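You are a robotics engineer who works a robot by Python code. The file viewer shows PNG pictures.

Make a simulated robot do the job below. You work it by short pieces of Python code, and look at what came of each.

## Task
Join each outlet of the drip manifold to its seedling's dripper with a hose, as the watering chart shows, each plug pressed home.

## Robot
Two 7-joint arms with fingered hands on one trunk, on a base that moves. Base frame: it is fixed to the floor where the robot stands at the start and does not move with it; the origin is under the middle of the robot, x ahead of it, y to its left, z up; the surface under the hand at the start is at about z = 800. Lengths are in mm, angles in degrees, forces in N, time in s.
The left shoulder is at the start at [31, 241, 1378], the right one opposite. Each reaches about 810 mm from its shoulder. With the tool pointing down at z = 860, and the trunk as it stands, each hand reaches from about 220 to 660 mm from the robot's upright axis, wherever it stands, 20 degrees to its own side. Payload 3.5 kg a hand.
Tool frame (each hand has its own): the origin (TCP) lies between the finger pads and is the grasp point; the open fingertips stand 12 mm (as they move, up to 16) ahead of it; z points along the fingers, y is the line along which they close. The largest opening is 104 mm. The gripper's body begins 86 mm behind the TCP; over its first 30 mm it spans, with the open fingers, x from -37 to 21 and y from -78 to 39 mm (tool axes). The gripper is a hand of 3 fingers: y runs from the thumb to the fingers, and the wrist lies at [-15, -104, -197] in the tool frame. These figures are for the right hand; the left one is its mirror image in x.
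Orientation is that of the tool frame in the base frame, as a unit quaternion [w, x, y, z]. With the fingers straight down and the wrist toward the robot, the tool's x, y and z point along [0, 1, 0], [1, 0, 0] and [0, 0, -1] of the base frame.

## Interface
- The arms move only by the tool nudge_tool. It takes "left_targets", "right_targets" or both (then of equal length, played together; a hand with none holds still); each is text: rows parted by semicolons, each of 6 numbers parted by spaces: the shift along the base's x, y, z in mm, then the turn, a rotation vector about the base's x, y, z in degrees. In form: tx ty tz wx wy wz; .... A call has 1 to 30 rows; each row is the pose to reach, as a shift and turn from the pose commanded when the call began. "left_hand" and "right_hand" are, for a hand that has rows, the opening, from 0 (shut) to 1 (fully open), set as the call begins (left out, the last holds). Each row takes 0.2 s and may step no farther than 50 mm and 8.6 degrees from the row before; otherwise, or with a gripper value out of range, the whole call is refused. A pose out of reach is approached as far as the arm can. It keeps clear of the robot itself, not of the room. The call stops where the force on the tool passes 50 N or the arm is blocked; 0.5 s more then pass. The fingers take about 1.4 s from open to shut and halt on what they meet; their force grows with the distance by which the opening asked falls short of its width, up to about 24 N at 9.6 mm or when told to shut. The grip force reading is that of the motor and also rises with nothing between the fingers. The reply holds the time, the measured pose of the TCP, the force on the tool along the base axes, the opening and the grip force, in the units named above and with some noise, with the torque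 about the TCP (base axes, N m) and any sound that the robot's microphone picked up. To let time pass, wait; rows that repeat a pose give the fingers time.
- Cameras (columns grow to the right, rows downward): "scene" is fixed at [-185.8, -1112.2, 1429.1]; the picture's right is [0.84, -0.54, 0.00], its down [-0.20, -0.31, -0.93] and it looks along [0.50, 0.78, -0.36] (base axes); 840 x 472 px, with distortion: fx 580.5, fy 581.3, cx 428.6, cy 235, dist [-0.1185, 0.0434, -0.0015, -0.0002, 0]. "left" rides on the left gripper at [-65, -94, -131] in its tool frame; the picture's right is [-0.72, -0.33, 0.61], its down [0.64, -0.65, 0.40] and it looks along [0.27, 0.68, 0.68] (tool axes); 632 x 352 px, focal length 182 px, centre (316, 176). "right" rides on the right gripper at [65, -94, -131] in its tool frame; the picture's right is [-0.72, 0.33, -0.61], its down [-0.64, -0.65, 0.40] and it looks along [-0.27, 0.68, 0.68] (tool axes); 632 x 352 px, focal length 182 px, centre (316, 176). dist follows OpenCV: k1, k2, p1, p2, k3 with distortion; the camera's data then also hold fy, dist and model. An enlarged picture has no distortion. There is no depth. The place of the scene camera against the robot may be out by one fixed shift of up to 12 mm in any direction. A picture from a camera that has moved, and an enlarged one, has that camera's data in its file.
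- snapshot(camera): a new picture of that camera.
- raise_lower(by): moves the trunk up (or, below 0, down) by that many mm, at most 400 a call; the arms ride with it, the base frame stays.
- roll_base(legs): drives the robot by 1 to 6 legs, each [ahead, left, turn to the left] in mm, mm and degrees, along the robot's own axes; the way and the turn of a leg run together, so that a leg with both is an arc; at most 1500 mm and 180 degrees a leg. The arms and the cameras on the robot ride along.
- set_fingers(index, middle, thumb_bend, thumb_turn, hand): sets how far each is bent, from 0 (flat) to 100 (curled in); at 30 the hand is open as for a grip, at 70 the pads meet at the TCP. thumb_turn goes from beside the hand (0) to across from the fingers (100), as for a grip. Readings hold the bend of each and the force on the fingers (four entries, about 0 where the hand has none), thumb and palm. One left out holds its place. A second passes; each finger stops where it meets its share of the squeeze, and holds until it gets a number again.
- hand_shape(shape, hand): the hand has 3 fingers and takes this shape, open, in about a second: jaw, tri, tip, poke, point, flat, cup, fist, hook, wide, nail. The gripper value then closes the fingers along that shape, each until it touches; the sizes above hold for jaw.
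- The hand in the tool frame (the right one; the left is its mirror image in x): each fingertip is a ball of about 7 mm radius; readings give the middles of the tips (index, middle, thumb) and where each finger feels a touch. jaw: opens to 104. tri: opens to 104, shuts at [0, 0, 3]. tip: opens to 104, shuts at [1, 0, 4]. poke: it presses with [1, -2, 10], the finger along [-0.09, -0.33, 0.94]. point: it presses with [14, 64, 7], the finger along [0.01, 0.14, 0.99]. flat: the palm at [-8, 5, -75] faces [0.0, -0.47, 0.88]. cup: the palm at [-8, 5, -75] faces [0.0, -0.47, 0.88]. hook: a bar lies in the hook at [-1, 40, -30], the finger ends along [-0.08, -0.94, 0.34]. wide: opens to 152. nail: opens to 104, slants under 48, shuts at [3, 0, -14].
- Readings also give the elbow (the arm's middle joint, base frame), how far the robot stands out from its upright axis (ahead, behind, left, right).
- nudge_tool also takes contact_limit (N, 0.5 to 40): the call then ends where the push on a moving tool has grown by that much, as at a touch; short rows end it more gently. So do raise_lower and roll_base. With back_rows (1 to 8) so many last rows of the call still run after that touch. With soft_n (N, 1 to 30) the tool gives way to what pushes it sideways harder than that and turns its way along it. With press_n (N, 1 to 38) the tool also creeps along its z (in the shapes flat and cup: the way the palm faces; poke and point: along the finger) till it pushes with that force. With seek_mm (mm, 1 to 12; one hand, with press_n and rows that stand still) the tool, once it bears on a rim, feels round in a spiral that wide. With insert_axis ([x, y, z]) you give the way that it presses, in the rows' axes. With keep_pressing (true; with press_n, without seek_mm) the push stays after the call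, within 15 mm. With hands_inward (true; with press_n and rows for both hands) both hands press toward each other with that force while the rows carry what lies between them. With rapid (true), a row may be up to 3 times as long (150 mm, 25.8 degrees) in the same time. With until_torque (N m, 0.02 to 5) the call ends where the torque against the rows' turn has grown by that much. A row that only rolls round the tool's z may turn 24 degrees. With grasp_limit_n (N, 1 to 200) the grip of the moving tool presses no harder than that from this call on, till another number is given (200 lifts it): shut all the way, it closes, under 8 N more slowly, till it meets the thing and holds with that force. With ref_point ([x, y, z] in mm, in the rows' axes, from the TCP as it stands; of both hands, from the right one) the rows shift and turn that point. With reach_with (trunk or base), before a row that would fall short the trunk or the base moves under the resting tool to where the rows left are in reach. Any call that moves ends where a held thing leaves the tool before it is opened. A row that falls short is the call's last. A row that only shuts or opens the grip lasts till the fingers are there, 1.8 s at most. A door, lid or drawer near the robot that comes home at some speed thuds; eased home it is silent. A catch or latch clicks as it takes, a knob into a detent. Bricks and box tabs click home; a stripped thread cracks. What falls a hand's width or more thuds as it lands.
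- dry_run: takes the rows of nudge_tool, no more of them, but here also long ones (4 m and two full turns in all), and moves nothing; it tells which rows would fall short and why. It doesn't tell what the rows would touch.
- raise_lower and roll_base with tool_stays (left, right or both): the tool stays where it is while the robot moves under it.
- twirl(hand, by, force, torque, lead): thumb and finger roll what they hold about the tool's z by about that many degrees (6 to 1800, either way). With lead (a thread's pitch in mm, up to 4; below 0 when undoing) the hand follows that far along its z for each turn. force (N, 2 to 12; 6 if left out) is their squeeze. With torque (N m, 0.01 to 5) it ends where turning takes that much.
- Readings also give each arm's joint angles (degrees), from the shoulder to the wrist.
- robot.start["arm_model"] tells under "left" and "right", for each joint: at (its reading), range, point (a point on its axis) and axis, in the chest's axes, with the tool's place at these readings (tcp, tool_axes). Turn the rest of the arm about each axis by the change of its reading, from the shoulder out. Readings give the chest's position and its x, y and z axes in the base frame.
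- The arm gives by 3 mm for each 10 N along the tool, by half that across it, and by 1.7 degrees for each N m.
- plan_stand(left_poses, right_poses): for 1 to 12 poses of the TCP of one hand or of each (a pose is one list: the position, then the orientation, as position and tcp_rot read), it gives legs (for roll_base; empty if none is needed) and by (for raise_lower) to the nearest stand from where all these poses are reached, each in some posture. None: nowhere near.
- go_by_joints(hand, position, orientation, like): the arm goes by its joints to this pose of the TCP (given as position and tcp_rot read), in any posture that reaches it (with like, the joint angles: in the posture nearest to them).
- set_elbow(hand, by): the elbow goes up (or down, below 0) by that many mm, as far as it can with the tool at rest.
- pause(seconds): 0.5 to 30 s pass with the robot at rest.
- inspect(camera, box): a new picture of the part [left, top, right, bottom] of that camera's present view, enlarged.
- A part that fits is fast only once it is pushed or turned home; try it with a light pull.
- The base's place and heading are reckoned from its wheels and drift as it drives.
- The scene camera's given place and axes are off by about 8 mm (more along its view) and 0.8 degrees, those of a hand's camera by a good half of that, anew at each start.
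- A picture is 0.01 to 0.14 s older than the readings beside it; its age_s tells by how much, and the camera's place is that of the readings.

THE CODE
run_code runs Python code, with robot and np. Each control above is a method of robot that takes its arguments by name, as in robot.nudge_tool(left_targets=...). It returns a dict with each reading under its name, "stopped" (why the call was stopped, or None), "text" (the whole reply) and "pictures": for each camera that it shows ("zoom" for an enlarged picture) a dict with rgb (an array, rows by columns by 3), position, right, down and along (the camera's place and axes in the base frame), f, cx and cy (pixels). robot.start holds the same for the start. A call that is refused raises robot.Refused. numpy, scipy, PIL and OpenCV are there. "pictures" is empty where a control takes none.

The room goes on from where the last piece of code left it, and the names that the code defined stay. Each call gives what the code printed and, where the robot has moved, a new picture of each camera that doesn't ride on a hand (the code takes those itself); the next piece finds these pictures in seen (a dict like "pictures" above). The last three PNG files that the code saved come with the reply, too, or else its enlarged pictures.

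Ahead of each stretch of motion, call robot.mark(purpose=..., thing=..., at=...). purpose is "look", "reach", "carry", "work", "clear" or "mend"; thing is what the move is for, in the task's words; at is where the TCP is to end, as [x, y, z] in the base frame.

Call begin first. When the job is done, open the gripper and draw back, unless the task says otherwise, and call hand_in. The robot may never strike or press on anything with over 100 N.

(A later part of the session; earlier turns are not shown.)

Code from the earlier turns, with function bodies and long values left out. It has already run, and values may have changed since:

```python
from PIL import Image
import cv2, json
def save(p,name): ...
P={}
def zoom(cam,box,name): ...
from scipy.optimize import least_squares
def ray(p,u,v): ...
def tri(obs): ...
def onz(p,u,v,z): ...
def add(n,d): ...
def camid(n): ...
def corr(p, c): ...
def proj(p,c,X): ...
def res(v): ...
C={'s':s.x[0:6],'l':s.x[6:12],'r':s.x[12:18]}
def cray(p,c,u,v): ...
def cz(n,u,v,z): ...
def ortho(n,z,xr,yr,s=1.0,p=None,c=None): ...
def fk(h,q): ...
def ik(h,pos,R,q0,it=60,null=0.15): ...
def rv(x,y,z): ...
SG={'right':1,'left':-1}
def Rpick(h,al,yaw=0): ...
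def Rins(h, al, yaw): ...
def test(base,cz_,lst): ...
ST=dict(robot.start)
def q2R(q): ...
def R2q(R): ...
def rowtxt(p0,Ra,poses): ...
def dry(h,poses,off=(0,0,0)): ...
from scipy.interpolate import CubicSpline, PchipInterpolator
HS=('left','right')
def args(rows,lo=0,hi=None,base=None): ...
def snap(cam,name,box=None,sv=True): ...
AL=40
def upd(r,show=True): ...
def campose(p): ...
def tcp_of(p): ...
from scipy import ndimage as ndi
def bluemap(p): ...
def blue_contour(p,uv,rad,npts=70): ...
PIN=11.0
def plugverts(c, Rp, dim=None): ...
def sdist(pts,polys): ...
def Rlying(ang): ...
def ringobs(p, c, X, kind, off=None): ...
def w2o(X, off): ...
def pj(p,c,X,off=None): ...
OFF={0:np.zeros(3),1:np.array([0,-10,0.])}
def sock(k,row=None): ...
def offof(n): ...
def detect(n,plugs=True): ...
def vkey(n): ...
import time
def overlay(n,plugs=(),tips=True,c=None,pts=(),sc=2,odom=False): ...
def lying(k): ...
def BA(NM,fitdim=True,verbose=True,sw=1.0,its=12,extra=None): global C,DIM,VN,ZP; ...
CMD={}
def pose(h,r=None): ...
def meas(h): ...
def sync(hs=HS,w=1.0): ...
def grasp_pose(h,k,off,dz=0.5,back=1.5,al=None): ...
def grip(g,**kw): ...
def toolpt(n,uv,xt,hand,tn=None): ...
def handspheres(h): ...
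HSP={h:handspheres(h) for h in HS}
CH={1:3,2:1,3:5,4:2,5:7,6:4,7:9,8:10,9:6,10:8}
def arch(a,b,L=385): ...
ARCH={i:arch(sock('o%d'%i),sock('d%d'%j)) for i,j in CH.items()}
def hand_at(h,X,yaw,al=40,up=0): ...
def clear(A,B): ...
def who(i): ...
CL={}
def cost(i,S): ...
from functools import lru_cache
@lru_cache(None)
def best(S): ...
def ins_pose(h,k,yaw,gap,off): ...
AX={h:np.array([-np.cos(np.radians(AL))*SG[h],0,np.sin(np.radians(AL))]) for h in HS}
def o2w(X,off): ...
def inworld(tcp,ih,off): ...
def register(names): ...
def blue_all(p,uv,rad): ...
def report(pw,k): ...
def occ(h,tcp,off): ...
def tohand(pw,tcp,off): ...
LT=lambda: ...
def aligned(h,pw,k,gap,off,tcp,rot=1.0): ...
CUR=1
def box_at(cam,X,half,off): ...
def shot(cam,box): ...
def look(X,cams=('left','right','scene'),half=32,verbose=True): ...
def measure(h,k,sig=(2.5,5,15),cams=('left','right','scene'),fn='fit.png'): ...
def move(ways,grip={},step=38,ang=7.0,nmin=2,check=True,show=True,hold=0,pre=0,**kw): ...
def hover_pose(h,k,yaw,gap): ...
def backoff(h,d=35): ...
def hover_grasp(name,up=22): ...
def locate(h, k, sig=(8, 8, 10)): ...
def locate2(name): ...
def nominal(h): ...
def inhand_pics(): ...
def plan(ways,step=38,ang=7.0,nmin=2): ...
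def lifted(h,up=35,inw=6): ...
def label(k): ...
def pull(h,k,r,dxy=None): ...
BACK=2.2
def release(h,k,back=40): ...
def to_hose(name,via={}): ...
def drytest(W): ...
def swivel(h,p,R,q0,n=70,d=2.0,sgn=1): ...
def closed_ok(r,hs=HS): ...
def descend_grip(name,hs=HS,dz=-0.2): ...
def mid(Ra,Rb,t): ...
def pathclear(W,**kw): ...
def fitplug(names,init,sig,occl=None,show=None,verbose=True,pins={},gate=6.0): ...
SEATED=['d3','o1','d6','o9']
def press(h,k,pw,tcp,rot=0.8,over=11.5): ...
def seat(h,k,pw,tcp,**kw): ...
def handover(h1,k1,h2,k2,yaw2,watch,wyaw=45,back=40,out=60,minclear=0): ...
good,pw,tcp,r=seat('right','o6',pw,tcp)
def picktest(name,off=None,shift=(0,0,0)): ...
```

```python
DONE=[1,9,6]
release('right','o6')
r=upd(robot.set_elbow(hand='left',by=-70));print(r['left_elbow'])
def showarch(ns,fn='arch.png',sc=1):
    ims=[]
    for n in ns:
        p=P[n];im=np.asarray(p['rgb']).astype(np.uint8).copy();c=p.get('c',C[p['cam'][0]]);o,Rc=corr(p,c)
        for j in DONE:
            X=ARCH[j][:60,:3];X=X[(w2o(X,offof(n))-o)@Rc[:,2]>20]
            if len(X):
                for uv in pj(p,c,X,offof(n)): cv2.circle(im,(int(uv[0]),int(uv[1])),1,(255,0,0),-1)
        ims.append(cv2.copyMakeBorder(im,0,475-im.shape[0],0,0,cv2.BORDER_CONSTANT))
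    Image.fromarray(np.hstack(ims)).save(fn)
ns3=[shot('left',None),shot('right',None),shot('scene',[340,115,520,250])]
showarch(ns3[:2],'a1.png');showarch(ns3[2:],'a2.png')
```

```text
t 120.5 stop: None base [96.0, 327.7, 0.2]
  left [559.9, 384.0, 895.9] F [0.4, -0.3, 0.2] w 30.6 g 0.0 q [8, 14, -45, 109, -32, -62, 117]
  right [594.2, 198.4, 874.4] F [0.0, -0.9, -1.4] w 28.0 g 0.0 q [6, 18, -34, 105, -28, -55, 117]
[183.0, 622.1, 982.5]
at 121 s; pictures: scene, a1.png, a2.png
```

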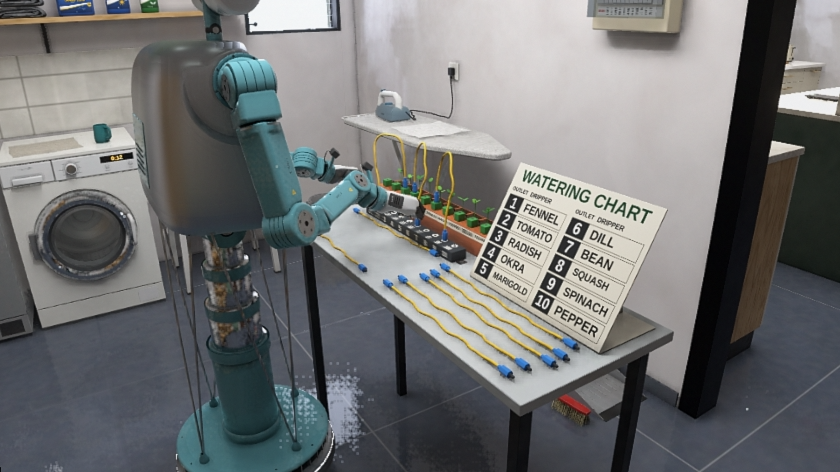

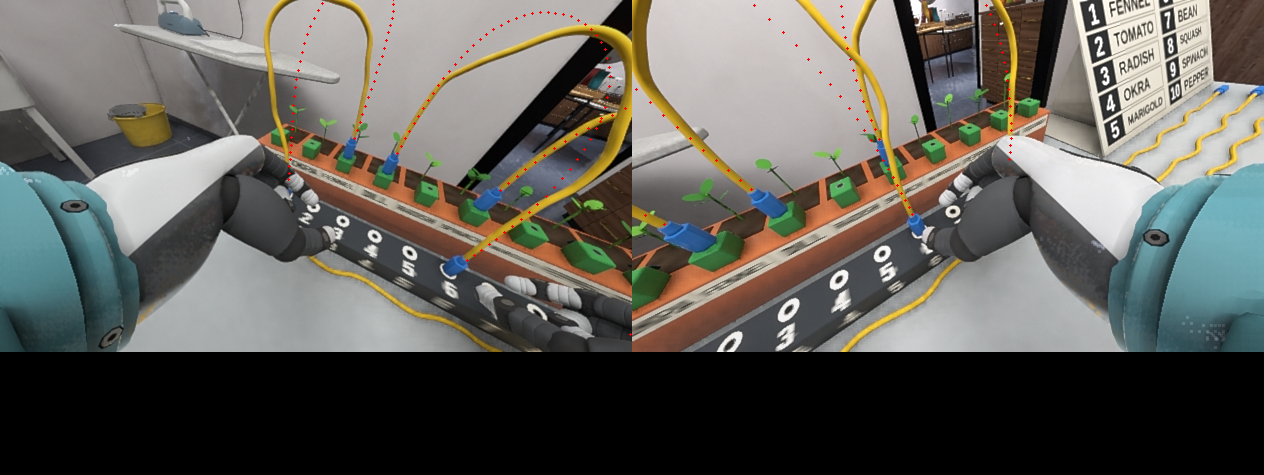

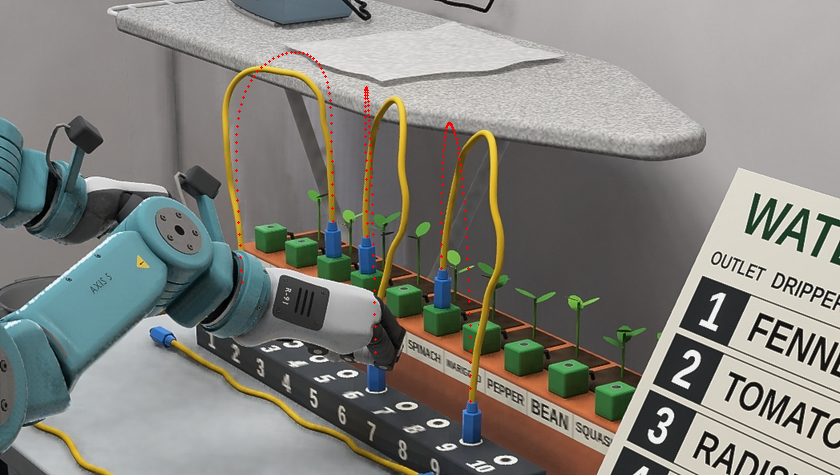

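```python
from scipy.interpolate import BSpline
def yellow_dt(p):
    a=np.asarray(p['rgb']).astype(np.uint8);hsv=cv2.cvtColor(a,cv2.COLOR_RGB2HSV)
    m=(hsv[...,0]>=19)&(hsv[...,0]<=29)&(hsv[...,1]>140)&(hsv[...,2]>70)
    di=ndi.distance_transform_edt(m);do=ndi.distance_transform_edt(~m)
    ridge=m&(di>=ndi.maximum_filter(di,3)-0.45)
    return ndi.gaussian_filter(ndi.distance_transform_edt(~ridge),0.7)
def densify(tr):
    tr=np.array(tr,float);s=np.r_[0,np.cumsum(np.linalg.norm(np.diff(tr,axis=0),axis=1))]
    return PchipInterpolator(s,tr)(np.linspace(0,s[-1],300))
from scipy.spatial import cKDTree
def fitarch(j,ns,traces={},L=385):
    a=sock('o%d'%j)+[0,0,32];b=sock('d%d'%CH[j])+[0,0,32];X0=ARCH[j][:60,:3]
    s=np.r_[0,np.cumsum(np.linalg.norm(np.diff(X0,axis=0),axis=1))];N=33
    X0=np.stack([np.interp(np.linspace(0,s[-1],N),s,X0[:,i]) for i in range(3)],1)
    DT={n:yellow_dt(P[n]) for n in ns if n not in traces};TR={n:densify(t) for n,t in traces.items()}
    def f(x,sc):
        X=np.vstack([a,x.reshape(-1,3),b]);Xe=np.vstack([a-[0,0,L/(N-1)],X,b-[0,0,L/(N-1)]]);r=[]
        seg=np.linalg.norm(np.diff(X,axis=0),axis=1);r.append((seg-seg.mean())/0.3);r.append([(seg.sum()-L)/4]);r.append((np.diff(Xe,2,axis=0)/1.5).ravel());r.append((np.diff(Xe,3,axis=0)/1.2).ravel())
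        for n in ns:
            p=P[n];c=p.get('c',C[p['cam'][0]]);o,Rc=corr(p,c);z=np.maximum((w2o(X,offof(n))-o)@Rc[:,2],20);uv=pj(p,c,X,offof(n));k=p['f']/z
            if n in TR:
                M=np.linspace(0,N-1,200);uvd=np.stack([np.interp(M,np.arange(N),uv[:,i]) for i in range(2)],1)
                r.append(cKDTree(uvd).query(TR[n][::10])[0]/k.mean()/1.5)
            else:
                H,W=DT[n].shape;ins=(uv[:,0]>0)&(uv[:,0]<W-1)&(uv[:,1]>0)&(uv[:,1]<H-1)&(z>25)
                d=ndi.map_coordinates(DT[n],[uv[:,1],uv[:,0]],order=1,mode='nearest')/k/sc
                r.append(np.where(ins,np.sqrt(d*d/(1+d*d))*sc/2.5,0.3*min(sc,4)/2.5))
        return np.concatenate(r)
    x=X0[1:-1].ravel()
    for sc in ((0.01,) if traces else ())+(15,6,3): so=least_squares(f,x,args=(sc,),max_nfev=25,diff_step=3e-4);x=so.x
    X=np.vstack([a,x.reshape(-1,3),b]);Xd=CubicSpline(np.arange(N),X)(np.linspace(0,N-1,60))
    ARCH[j]=np.vstack([np.c_[Xd,np.full(60,2.5)],ARCH[j][60:]]);print(j,round(so.cost,1),X[::3].round().astype(int).tolist())
t0=time.time();sn=ns3[2]
fitarch(1,ns3,{sn:[(240,240),(231,180),(227,120),(235,82),(262,69),(300,76),(322,100),(329,150),(332,220)]})
fitarch(6,ns3,{sn:[(384,320),(398,280),(406,245),(403,190),(403,130),(394,99),(378,120),(370,170),(367,238)]})
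fitarch(9,ns3,{sn:[(472,400),(479,340),(497,270),(497,215),(492,160),(484,132),(463,150),(451,195),(443,270)]})
showarch(ns3[:2],'a1.png');showarch(ns3[2:],'a2.png');print(time.time()-t0)
```

```text
1 44.0 [[623, 457, 863], [626, 464, 899], [629, 477, 933], [632, 489, 968], [634, 495, 1004], [640, 485, 1038], [655, 458, 1054], [676, 429, 1049], [687, 409, 1022], [686, 401, 986], [684, 397, 950]]
6 43.0 [[623, 227, 863], [633, 223, 899], [642, 216, 934], [644, 213, 971], [647, 219, 1007], [657, 235, 1039], [670, 263, 1057], [680, 297, 1047], [685, 322, 1021], [687, 335, 987], [685, 338, 950]]
9 35.8 [[623, 89, 863], [627, 87, 899], [634, 82, 935], [640, 80, 972], [646, 88, 1007], [657, 108, 1035], [672, 138, 1051], [681, 172, 1044], [685, 198, 1019], [688, 213, 986], [686, 220, 950]]
13.073716878890991
at 121 s; pictures: a1.png, a2.png
```

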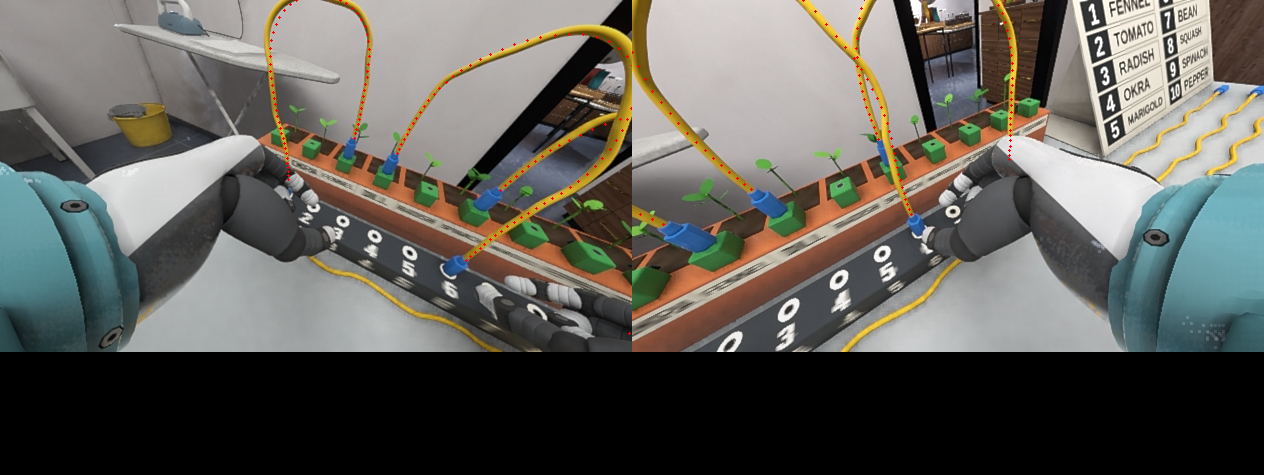

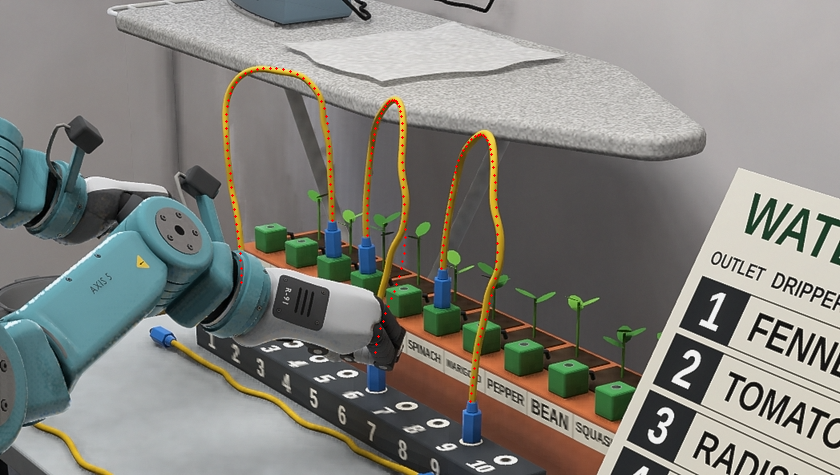

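```python
def template(j,src):
    a0=sock('o%d'%src);b0=sock('d%d'%CH[src]);a=sock('o%d'%j);b=sock('d%d'%CH[j]);X=ARCH[src][:60,:3].copy()
    sg=np.sign(b[1]-a[1])*np.sign(b0[1]-a0[1]);X[:,1]=a[1]+sg*(X[:,1]-a0[1]);t=np.linspace(0,1,60);w=t*t*(3-2*t)
    X[:,1]+=w*(b[1]-X[-1,1]);X[:,2]-=np.sin(np.pi*t)**2*(abs(b[1]-a[1])-abs(b0[1]-a0[1]))*0.2
    ARCH[j]=np.vstack([np.c_[X,np.full(60,2.5)],ARCH[j][60:]])
for j,s in {2:6,3:6,4:9,5:6,7:9,8:9,10:1}.items(): template(j,s)
YAWS=[-30,-20,-10,0,10,20,30,40,50,60,70,80,90]
def table(order,done):
    done=list(done)
    for i in order:
        dh,oh=who(i)
        for kind,h,X in (('d',dh,sock('d%d'%CH[i])),('o',oh,sock('o%d'%i))):
            print(i,kind,h[0],[round(min(clear(hand_at(h,X,y,up=u),ARCH[j]) for u in (2,20) for j in done)) for y in YAWS])
        done.append(i)
print(YAWS);table([3,4,2,10,5,7,8],DONE)
```

```text
[-30, -20, -10, 0, 10, 20, 30, 40, 50, 60, 70, 80, 90]
3 d r [1, 14, 18, 18, 11, 3, -7, -14, -18, -17, -15, -19, -17]
3 o l [19, 39, 55, 54, 46, 39, 33, 27, 18, 7, -4, -7, -12]
4 d l [-17, -12, -9, -12, -11, -16, -14, -10, -6, -15, -13, -5, 3]
4 o r [1, 5, 8, 12, 17, 19, 21, 22, 19, 8, -2, -7, -11]
2 d l [-19, -1, -3, -12, -15, -11, -2, 7, 16, 24, 33, 37, 42]
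2 o r [1, 5, 8, 12, 14, 8, 1, -6, -13, -10, -7, -11, -16]
10 d l [3, 6, -2, -10, -16, -11, -1, 8, 13, 7, -1, -12, -27]
10 o r [1, 5, 8, 12, 17, 19, 21, 22, 24, 26, 28, 30, 31]
5 d r [-17, -16, -9, -2, 7, 13, 5, -5, -11, -17, -18, -16, -12]
5 o l [2, 5, 9, 13, 13, 7, 0, -6, -13, -10, -7, -7, -11]
7 d r [-19, -4, -9, -17, -11, -16, -14, -10, -6, -15, -13, -5, 3]
7 o l [5, 20, 18, 16, 13, 8, 0, -6, -13, -10, -8, -7, -11]
8 d r [-19, -9, -2, -12, -15, -11, -2, 7, 16, 24, 33, 37, 42]
8 o l [-1, 5, 9, 13, 13, 8, 0, -6, -13, -10, -7, -14, -18]
at 121 s; pictures: none, as the robot has not moved
```

```python
def reorder(done):
    global CL
    rem=[i for i in CH if i not in done];CL={}
    for i in rem:
        dh,oh=who(i)
        for kind,h,X in (('d',dh,sock('d%d'%CH[i])),('o',oh,sock('o%d'%i))):
            CL[i,kind]=np.array([[min(clear(hand_at(h,X,y,up=u),ARCH[j]) for u in (2,20)) if j!=i else 99 for j in range(1,11)] for y in YAWS])
    yp=np.array([30,15,8,4,2,1,.3,0,0,.5,2,4,6])
    import itertools
    @lru_cache(None)
    def cost(i,S):
        tot=0;ch=[]
        for kind in 'do':
            cl=CL[i,kind][:,[j-1 for j in S]];c=(np.clip(10-cl,0,None)**2).sum(1)/10+yp;k=c.argmin();tot+=c[k];ch.append((YAWS[k],round(cl[k].min())))
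        return tot,ch
    res=[]
    for perm in itertools.permutations(rem):
        S=list(done);t=0;o=[]
        for i in perm: c,ch=cost(i,tuple(sorted(S)));t+=c;o.append((i,ch));S.append(i)
        res.append((round(t,1),o))
    res.sort(key=lambda x:x[0]);seen_=set()
    for t,o in res:
        if t not in seen_: seen_.add(t);print(t,o)
        if len(seen_)>5: break
reorder(DONE)
IH={h:nominal(h) for h in HS}
for yaw in (5,12):
  for sh in ((0,0,0),(0,50,0),(20,90,0)):
    p,R=hover_pose('right','d5',yaw,7);sh=np.array(sh)
    print(yaw,sh,drytest({'left':[([540,480,890]-sh,Rins('left',AL,45))]*3,'right':[(p+[-120,0,10]-sh,R),(p-sh,R),(p-[0,0,30]-sh,R)]}))
```

```text
31.6 [(3, [(10, 11), (40, 27)]), (10, [(50, 13), (40, 22)]), (5, [(20, 13), (40, 23)]), (4, [(90, 3), (20, 8)]), (2, [(50, 16), (20, 8)]), (7, [(90, 3), (20, 8)]), (8, [(50, 16), (20, 8)])]
32.0 [(3, [(10, 11), (40, 27)]), (4, [(90, 3), (40, 22)]), (2, [(50, 16), (20, 8)]), (10, [(50, 13), (40, 22)]), (5, [(20, 13), (20, 7)]), (7, [(90, 3), (20, 8)]), (8, [(50, 16), (20, 8)])]
36.4 [(3, [(10, 11), (40, 27)]), (5, [(20, 16), (40, 23)]), (4, [(90, 3), (20, 8)]), (2, [(50, 16), (20, 8)]), (7, [(40, 17), (20, 8)]), (10, [(30, -1), (40, 22)]), (8, [(50, 16), (20, 8)])]
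36.8 [(3, [(10, 11), (40, 27)]), (4, [(90, 3), (40, 22)]), (2, [(50, 16), (20, 8)]), (5, [(20, 16), (20, 7)]), (7, [(40, 17), (20, 8)]), (10, [(30, -1), (40, 22)]), (8, [(50, 16), (20, 8)])]
37.5 [(3, [(10, 11), (40, 27)]), (5, [(20, 16), (40, 23)]), (4, [(90, 3), (20, 8)]), (2, [(50, 16), (20, 8)]), (7, [(40, 17), (20, 8)]), (8, [(40, 34), (20, 8)]), (10, [(-20, 6), (40, 22)])]
37.8 [(3, [(10, 11), (40, 27)]), (4, [(90, 3), (40, 22)]), (2, [(50, 16), (20, 8)]), (5, [(20, 16), (20, 7)]), (7, [(40, 17), (20, 8)]), (8, [(40, 34), (20, 8)]), (10, [(-20, 6), (40, 22)])]
5 [0 0 0] every row is in reach
5 [ 0 50  0] every row is in reach
5 [20 90  0] every row is in reach
12 [0 0 0] every row is in reach
12 [ 0 50  0] every row is in reach
12 [20 90  0] every row is in reach
at 121 s; pictures: scene
```

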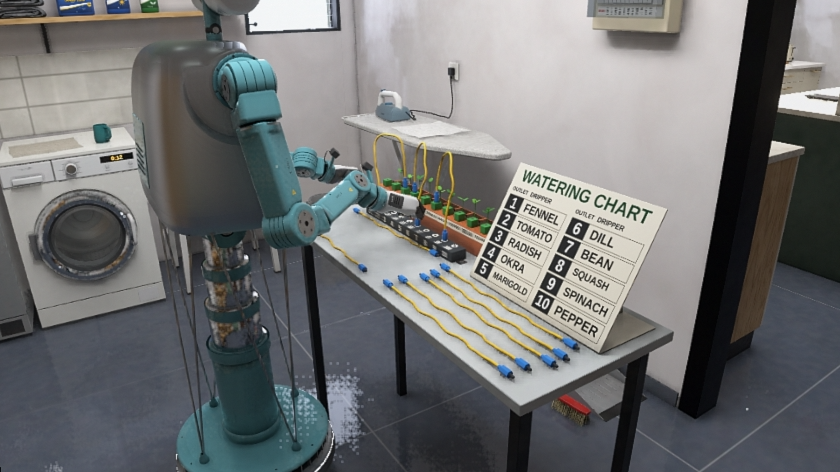

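```python
sync(w=0.6)
to_hose('A1')
ok=descend_grip('A1');inhand_pics();print(ok)
def carry_plan(h,k,yaw,wait,wyaw=45,pre=125,gap=7,lift=10,via=None):
    o='left' if h=='right' else 'right'
    p,R=hover_pose(h,k,yaw,gap);Rw=Rins(o,AL,wyaw);d=-R[:,2]*[1,1,0];d/=np.linalg.norm(d)
    if via is not None: d=np.array(via,float)/np.linalg.norm(via)
    wait=np.array(wait,float)
    return {h:[lifted(h),(p+d*pre+[0,0,lift],R),(p+d*18+[0,0,lift*0.8],R),(p,R)],o:[lifted(o),(wait+[-45,0,0],Rw),(wait+[-6,0,0],Rw),(wait,Rw)]}
W=carry_plan('right','d5',8,[565,490,888]);pathclear(W);print(drytest(W))
```

```text
t 124.6 stop: None base [96.0, 327.7, 0.2]
  left [392.6, 521.6, 833.1] F [-0.4, -0.5, 0.4] w 30.6 g 0.0 q [4, 23, -62, 117, -42, -102, 37]
  right [378.2, 96.9, 837.1] F [0.2, -0.1, 0.6] w 28.0 g 0.2 q [-3, 25, -53, 121, -44, -102, 37]
 locate A1l [395.4 529.8  88.1] d [ 0.1 -0.3  2.5] cost 4.1
 locate A1r [378.2  99.4 -91.9] d [-1.   1.7  0.2] cost 4.3
left meas-cmd [-2.2  0.8 -1.5] [-1.2  1.1 -1. ]
right meas-cmd [-0.1  0.   1.2] [ 1.8 -0.5  3. ]
 down [('left', [394.8, 519.7, 810.0], [-0.5, -0.2, 3.6], 1.4, 1.8), ('right', [375.8, 98.2, 811.4], [0.7, 0.5, 1.5], 2.2, 0.0)]
 grip [('left', 17.3, 19.6, 19.5, [-0.9, 10.9, 1.9], [0.0, -13.8, 1.1]), ('right', 7.5, 4.7, 0.9, [0.9, 8.6, 4.8], [0.5, -20.2, 2.6])]
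False
 clearance {'right': (np.float64(14.6), 6, [668.0, 270.0, 933.0]), 'left': (np.float64(52.1), 1, [565.0, 490.0, 888.0]), 'hands': 53}
every row is in reach
at 127 s; pictures: scene, loc.png, ih.png
```

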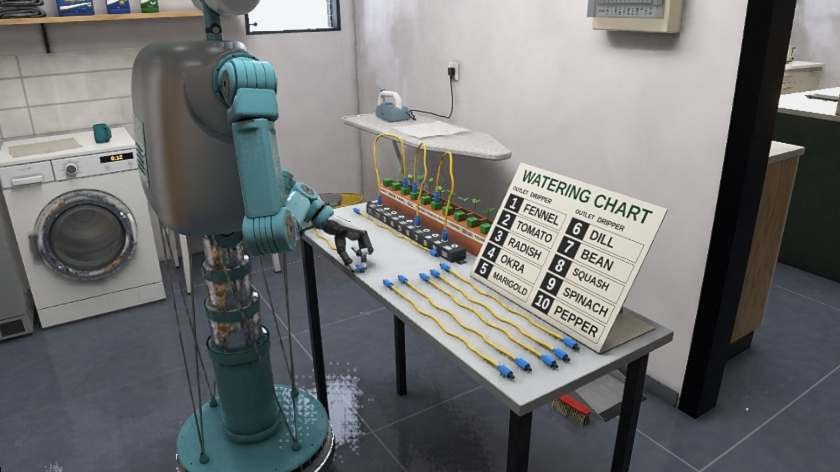

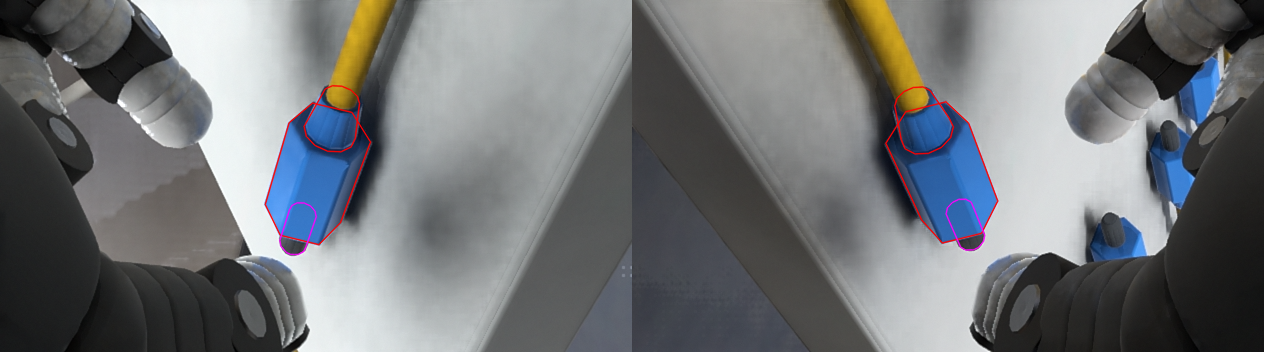

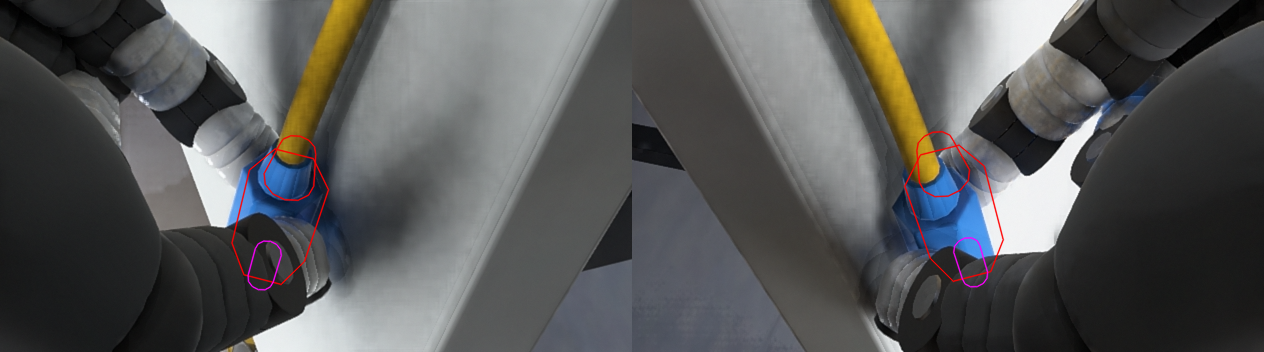

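```python
def closed_ok(r,hs=HS):
    print(' grip',[(h,r[h+'_grip_width'],r[h+'_finger forces'][0],r[h+'_finger forces'][4],r[h+'_fingertips'][0],r[h+'_fingertips'][2]) for h in hs])
    return all(19<r[h+'_fingertips'][0][1]-r[h+'_fingertips'][2][1]<28 and min(r[h+'_finger forces'][0],r[h+'_finger forces'][4])>6 for h in hs)
r=upd(robot.pause(seconds=0.5));ok=closed_ok(r);inhand_pics();print(ok);snap('scene','sv',[335,245,395,285])
```

```text
t 127.7 stop: None base [96.0, 327.7, 0.2]
  left [394.8, 519.4, 810.1] F [1.2, -0.2, 3.0] w 14.2 g 24.3 q [4, 21, -61, 111, -43, -100, 40]
  right [375.3, 97.2, 812.1] F [-0.1, -0.4, 5.0] w 4.9 g 24.3 q [-4, 25, -54, 116, -44, -99, 41]
 grip [('left', 14.2, 20.2, 20.5, [-1.0, 10.7, 3.7], [0.8, -11.2, 2.9]), ('right', 4.9, 27.3, 22.7, [0.8, 6.7, 4.6], [-1.3, -17.0, 3.4])]
True
at 128 s; pictures: scene, ih.png, sv.png
```

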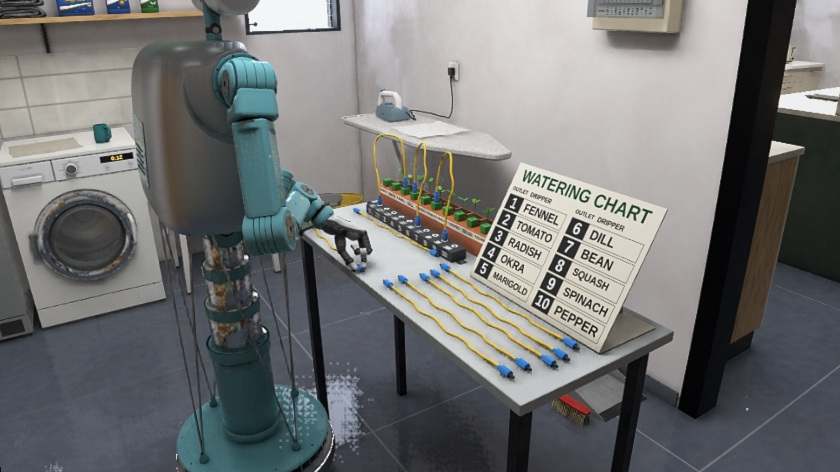

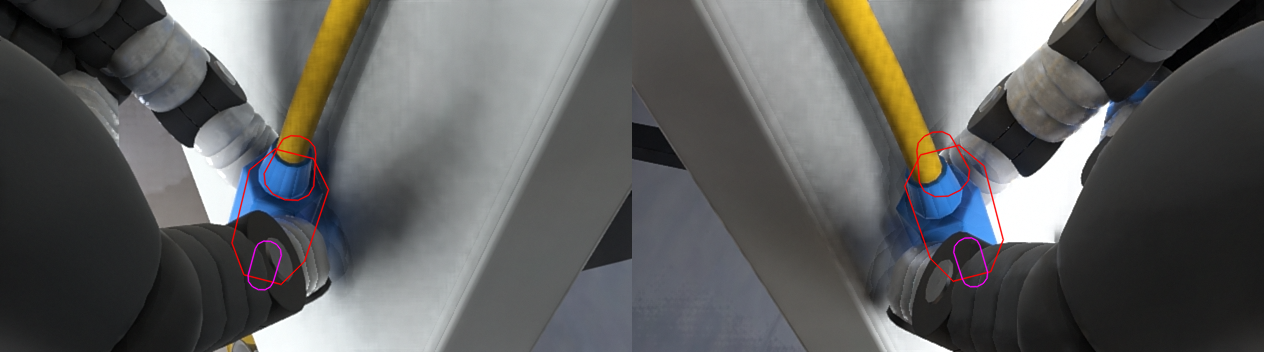

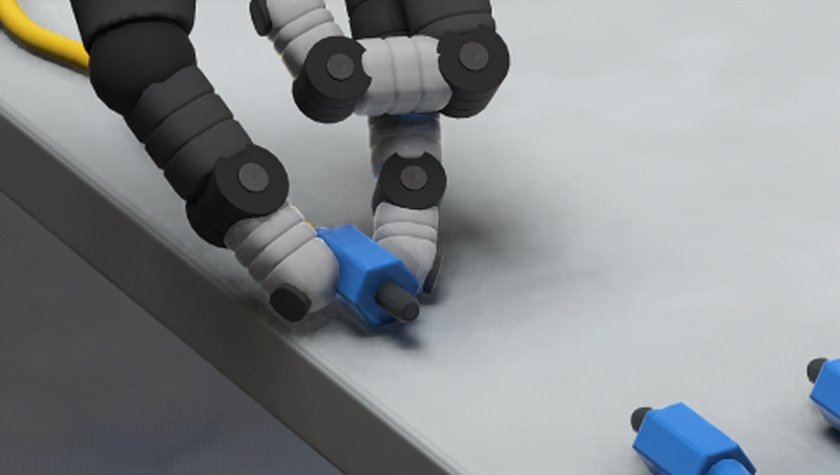

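```python
def nominal(h,tips=True):
    z=AX[h];x=np.array([0,1.,0]);T=np.array(ST[h+'_fingertips']);m=(T[0]+T[2])/2
    c=np.array([0,m[1] if tips else -1,4.4])+1.6*z
    return c,np.array([x,np.cross(z,x),z]).T
def occ(h,tcp,off):
    S=HSP[h][HSP[h][:,2]>-60].copy();T=np.array(ST[h+'_fingertips']);w=np.clip(1+S[:,2]/90,0,1)[:,None]
    S[:,:3]+=w*np.where((S[:,1]<-5)[:,None],T[2]-[0,-12,3],T[0]-[0.5*SG[h],11,4])
    S[:,:3]=o2w(S[:,:3]@tcp[1].T+tcp[0],off);return S
for h in HS: IH[h]=nominal(h)
sync(w=0.5)
W=carry_plan('right','d5',8,[565,490,888]);pathclear(W)
robot.mark(purpose='carry',thing='hose plug to RADISH dripper',at=W['right'][-1][0].round().tolist())
r=move(W,step=30,ang=7)
pw,tcp,ns=measure('right','d5');snap('scene','sv',[340,115,480,220])
```

```text
clearance {'right': (np.float64(10.7), 6, [669.0, 266.0, 933.0]), 'left': (np.float64(52.1), 1, [565.0, 490.0, 888.0]), 'hands': 55}
right hand would fall short: row 7, 8, 9, 10, 11, 12 (row 7: the arm would meet the robot's body; short by 6.0 mm and 3.0 degrees; another posture of the arm reaches the last pose; with reach_with the robot looks for a place from which the rows are in reach)
left fingertips at the last pose, as now bent (base frame): [[575.0, 495.0, 886.0], [528.0, 523.0, 919.0], [558.0, 480.0, 885.0]]
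right fingertips at the last pose, as now bent (base frame): [[683.0, 262.0, 924.0], [631.0, 266.0, 954.0], [677.0, 285.0, 924.0]]
Traceback (most recent call last):
  File "code64", line 14, in <module>
    r=move(W,step=30,ang=7)
  File "code35", line 9, in move
    if 'fall short' in t: print(t); raise Exception('dry run short')
                                    ^^^^^^^^^^^^^^^^^^^^^^^^^^^^^^^^
Exception: dry run short
at 128 s; pictures: scene
```

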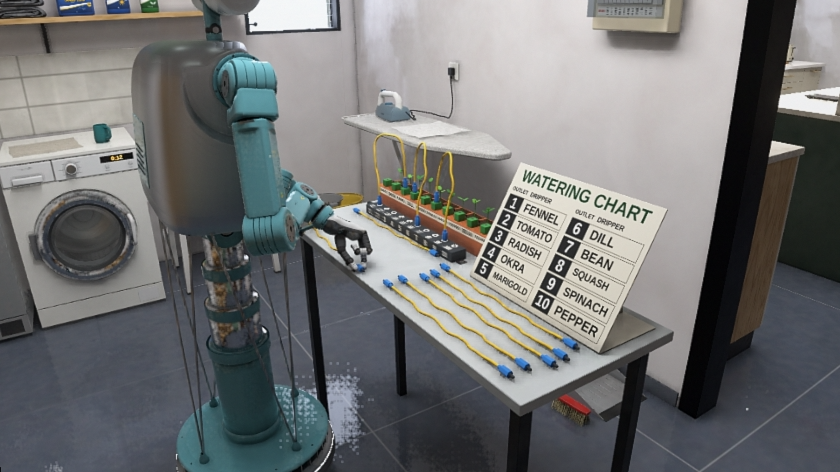

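```python
def fulltest(W,**kw):
    rows=plan(W,**kw);n=len(next(iter(rows.values())))
    if n>30: return 'too many rows %d short'%n
    t=robot.dry_run(**args(rows))['text'];return '\n'.join(l for l in t.split('\n') if 'fingertips' not in l)
W0=carry_plan('right','d5',8,[565,490,888],pre=115)
for xr,yr,f in [(480,130,0.4),(500,140,0.6),(510,170,0.5),(520,150,0.8)]:
    W={h:list(w) for h,w in W0.items()}
    W['right'].insert(1,(np.array([xr,yr,900.]),mid(CMD['right'][1],W0['right'][1][1],f)))
    W['left'].insert(1,(np.array([xr-15,490,875.]),mid(CMD['left'][1],W0['left'][1][1],f)))
    print(xr,yr,f,fulltest(W,step=32,ang=7))
```

```text
480 130 0.4 every row is in reach
500 140 0.6 every row is in reach
510 170 0.5 every row is in reach
520 150 0.8 every row is in reach
at 128 s; pictures: scene
```

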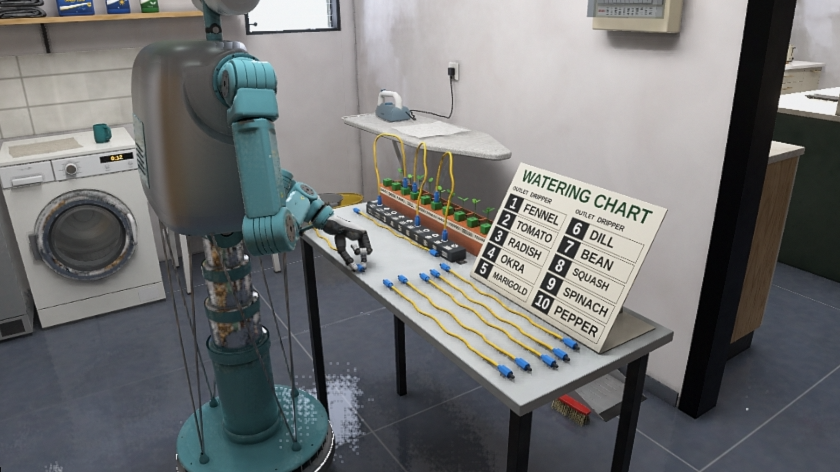

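```python
W0=carry_plan('right','d5',6,[565,490,888],pre=115,via=[-1,0.03,0])
W={h:list(w) for h,w in W0.items()}
W['right'].insert(1,(np.array([505,168,900.]),mid(CMD['right'][1],W0['right'][1][1],0.5)))
W['left'].insert(1,(np.array([490,490,875.]),mid(CMD['left'][1],W0['left'][1][1],0.5)))
pathclear(W)
r=move(W,step=30,ang=7)
pw,tcp,ns=measure('right','d5');snap('scene','sv',[340,115,480,220])
```

```text
clearance {'right': (np.float64(12.5), 6, [679.0, 267.0, 927.0]), 'left': (np.float64(52.1), 1, [565.0, 490.0, 888.0]), 'hands': 53}
t 133.2 stop: None base [96.0, 327.7, 0.2]
  left [565.0, 489.4, 886.5] F [-0.6, -0.5, -0.2] w 13.7 g 10.4 q [-6, 12, -18, 114, -17, -45, 92]
  right [677.3, 268.5, 927.5] F [0.1, -0.1, 0.5] w 4.1 g 10.4 q [43, -2, -62, 70, -27, -97, 154]
 reg left [1.3, 0.5, 0.2, -0.0, 0.1, 0.1] 11 0.21
 reg right [-0.1, -0.4, 0.3, 0.1, -0.0, -0.0] 2 0.08
 reg scene [0.3, 0.5, 0.1, 0.0, -0.0, -0.0] 8 0.23
 fit d [ 0.1 -0.1  1.6 -1.3 -2.4  3.2] sd [0.1 0.1 0.1 0.9 1.1 2.3] cost 8.2 [('l358', 90), ('r364', 90), ('s370', 23)]
 tip-socket [-3.05  2.46  8.15] axis tilt [-1.6  2.2]
 in hand [ 0.1 -5.1  4.4] [-0.779 -0.043  0.626] tcp [676.2 269.2 926.7] cmd [678.7 267.5 927.2]
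at 133 s; pictures: scene, fit.png, sv.png
```

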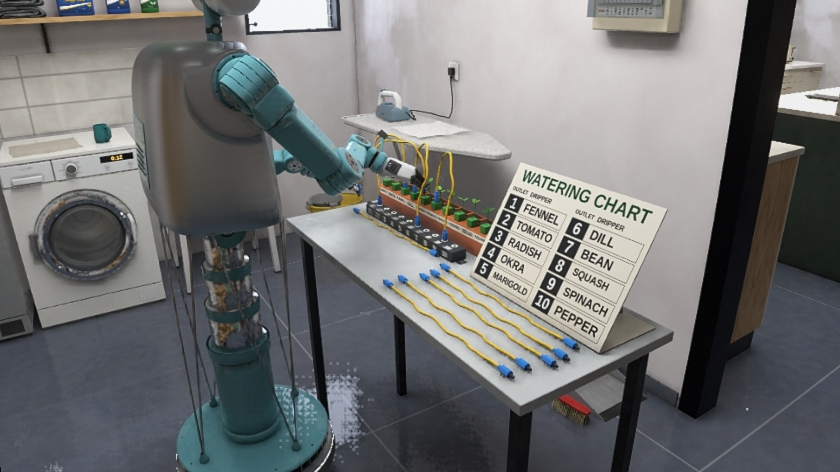

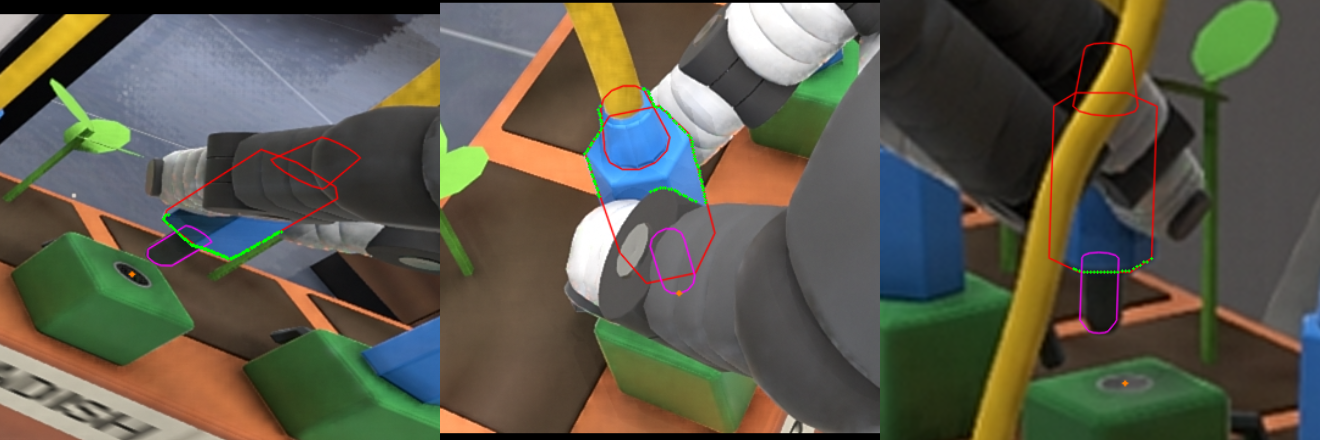

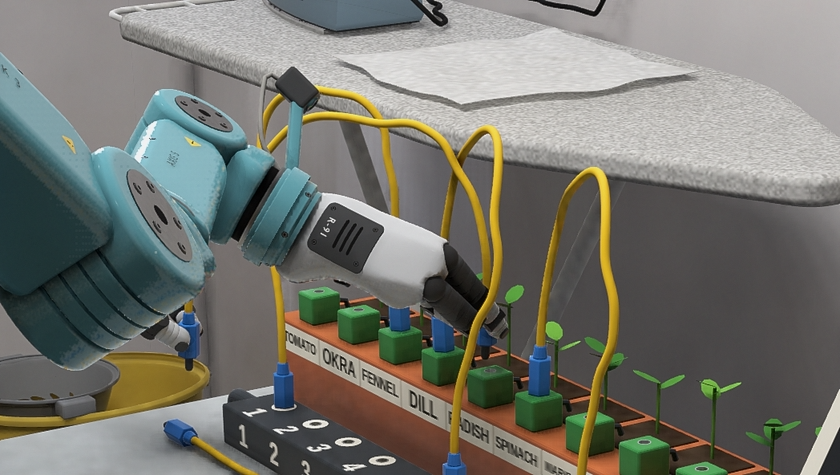

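```python
good,pw,tcp,r=seat('right','d5',pw,tcp)
```

```text
! heard: snap
 press right d5 snap True F [-0.3, -1.1, 17.5] z 904.7 cmd 896.7 None
 pull F [-0.6, 2.2, -0.2] z 907.2 []
 pull2 F [0.0, 3.8, -2.8] z 907.7 []
 reg left [1.1, 0.5, 0.1, 0.0, 0.1, 0.1] 9 0.19
 reg right [-0.3, -0.5, 0.6, 0.1, -0.1, -0.0] 3 0.16
 reg scene [-0.1, -0.1, 0.5, 0.0, 0.0, 0.0] 7 0.14
 fit d [ 0.5  0.   1.1  0.7 -1.6  3. ] sd [0.1 0.2 0.1 1.2 1.6 3.1] cost 9.1 [('l371', 65), ('r377', 90), ('s383', 24)]
 tip-socket [ -0.21  -0.02 -10.62] axis tilt [0.1 2. ]
 in hand [ 1.2 -5.   4.1] [-0.769 -0.07   0.636] tcp [677.8 266.8 907. ] cmd [680.6 266.  909.4]
 SEATED
at 138 s; pictures: scene, fit.png
```

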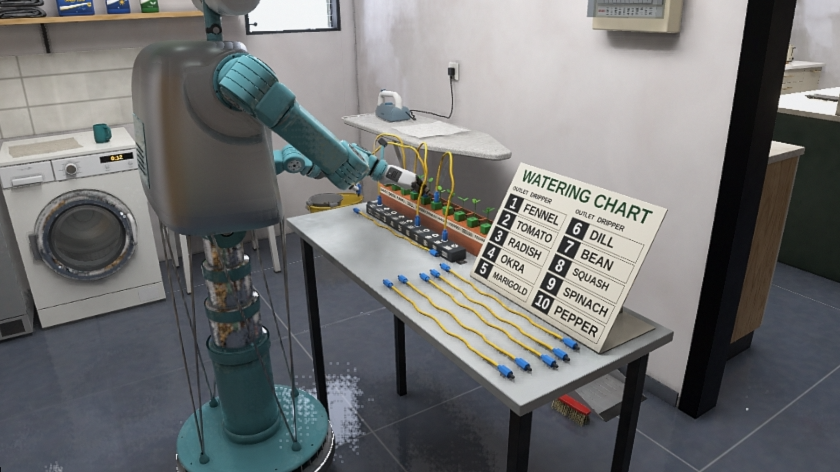

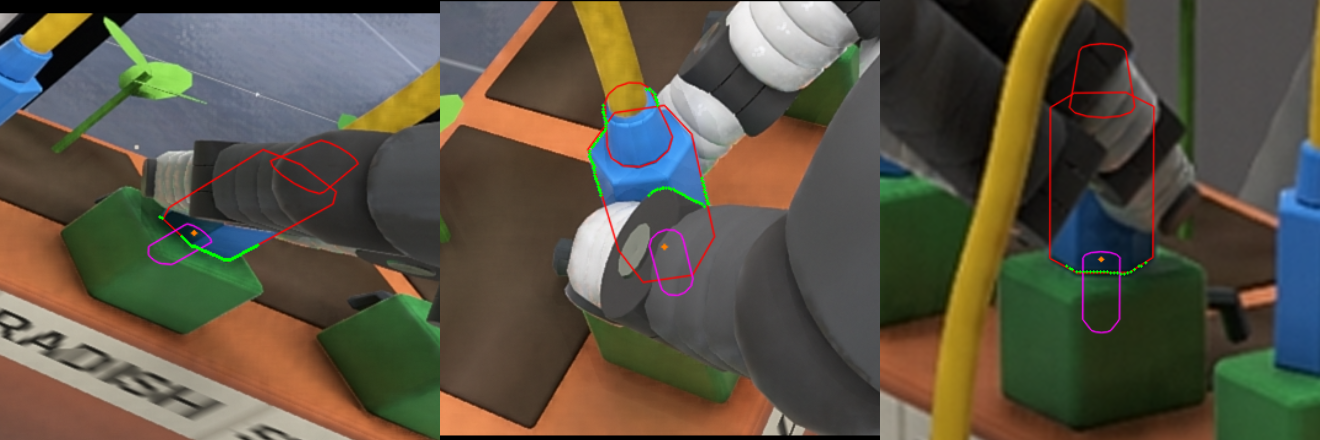

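```python
def handover(h1,k1,h2,k2,yaw2,watch,wyaw=45,back=40,out=60,minclear=0,test=False,d1=None,d2=None,app=16):
    p1,R1=CMD[h1];b=(p1-R1[:,2]*back+R1[:,1]*(IH[h1][0][1]+0.5),R1)
    if d1 is None: d1=-R1[:,2]*[1,1,0]
    d1=np.array(d1,float)/np.linalg.norm(d1)
    p,R=hover_pose(h2,k2,yaw2,7);d=-R[:,2]*[1,1,0] if d2 is None else np.array(d2,float);d/=np.linalg.norm(d)
    Rw=Rins(h1,AL,wyaw);c2=CMD[h2];watch=np.array(watch,float)
    W={h1:[b,(b[0]+d1*out,b[1]),(watch,Rw),(watch,Rw)],h2:[c2,(c2[0]+0.15*(p+d*50-c2[0]),mid(c2[1],R,0.2)),(p+d*app+[0,0,12],R),(p,R)]}
    o=pathclear(W);t=fulltest(W,step=32)
    if test: print(t);return
    if 'short' in t or min(o['left'][0],o['right'][0])<minclear or o['hands']<20: print(t);raise Exception('check')
    robot.mark(purpose='clear',thing='plug in '+label(k1),at=watch.tolist())
    move({h1:[(p1-R1[:,2]*5+R1[:,1]*(IH[h1][0][1]+0.5)*0.8,R1),b]},grip={h1:0.26},pre=2,step=22,show=False)
    robot.mark(purpose='carry',thing='hose plug to '+label(k2),at=p.round().tolist())
    move({h:w[1:] for h,w in W.items()},step=28)
    sync(w=0.5)
    return measure(h2,k2)
pw,tcp,ns=handover('right','d5','left','o3',35,[560,205,895],out=70,d1=[-1,0,0])
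snap('scene','sv',[340,115,480,220])
```

```text
clearance {'right': (np.float64(8.8), 6, [679.0, 266.0, 912.0]), 'left': (np.float64(27.3), 1, [576.0, 436.0, 882.0]), 'hands': 44}
t 143.8 stop: None base [96.0, 327.7, 0.2]
  left [618.8, 360.3, 863.9] F [0.1, -0.1, -0.3] w 14.7 g 10.7 q [15, 1, -43, 87, -43, -61, 128]
  right [560.5, 205.3, 895.4] F [-0.1, -0.4, -0.5] w 27.8 g 0.1 q [24, 39, -64, 115, -24, -67, 141]
 reg left [0.5, 0.0, -0.1, -0.0, 0.1, -0.0] 6 0.06
 reg right [0.2, -0.2, 0.5, 0.0, 0.0, 0.1] 11 0.37
 reg scene [-0.2, -0.1, 0.2, 0.0, 0.0, 0.0] 5 0.07
 fit d [ 2.8 -2.2 -3.4 -0.6 -9.5 -5.2] sd [1.1 0.5 1.1 1.5 2.4 5.9] cost 37.8 [('l384', 90), ('r390', 41)]
 tip-socket [ 0.92 -4.93  2.74] axis tilt [-4.4 -8.2]
 in hand [ 1.6 -0.4 10.4] [ 0.745 -0.164  0.647] tcp [618.1 361.8 863.7] cmd [618.3 361.6 864.4]
at 149 s; pictures: scene, fit.png, sv.png
```

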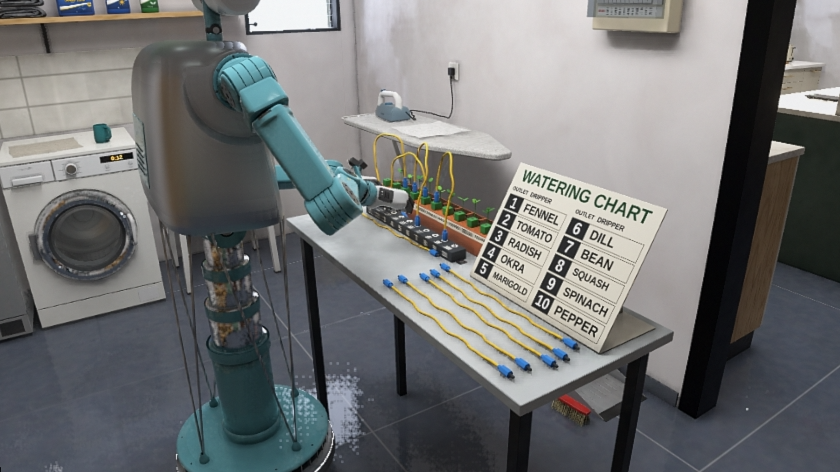

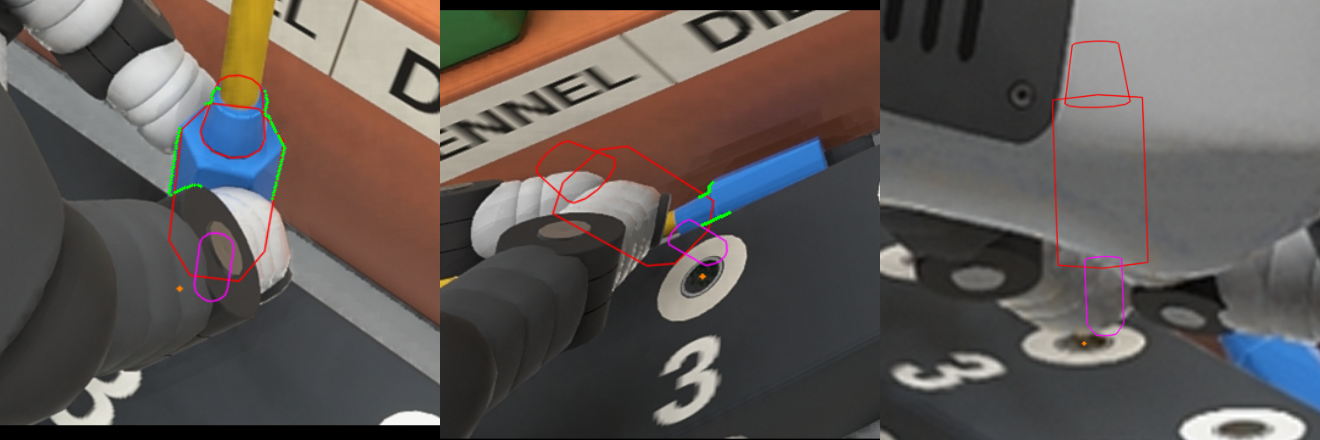

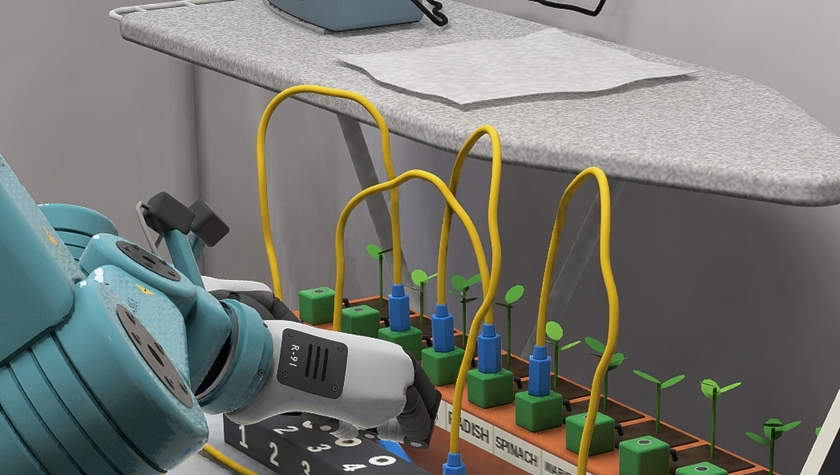

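```python
print(ST['left_fingertips'],ST['left_finger forces'])
snap('left','l30');snap('right','r30');snap('scene','s30',[370,190,440,240])
```

```text
[[-1.5, 12.3, 3.1], [7.8, -2.6, -59.2], [0.1, -13.3, 1.5]] [8.2, 0.1, 0.1, 0.1, 8.2, 0.0]
at 149 s; pictures: l30.png, r30.png, s30.png
```

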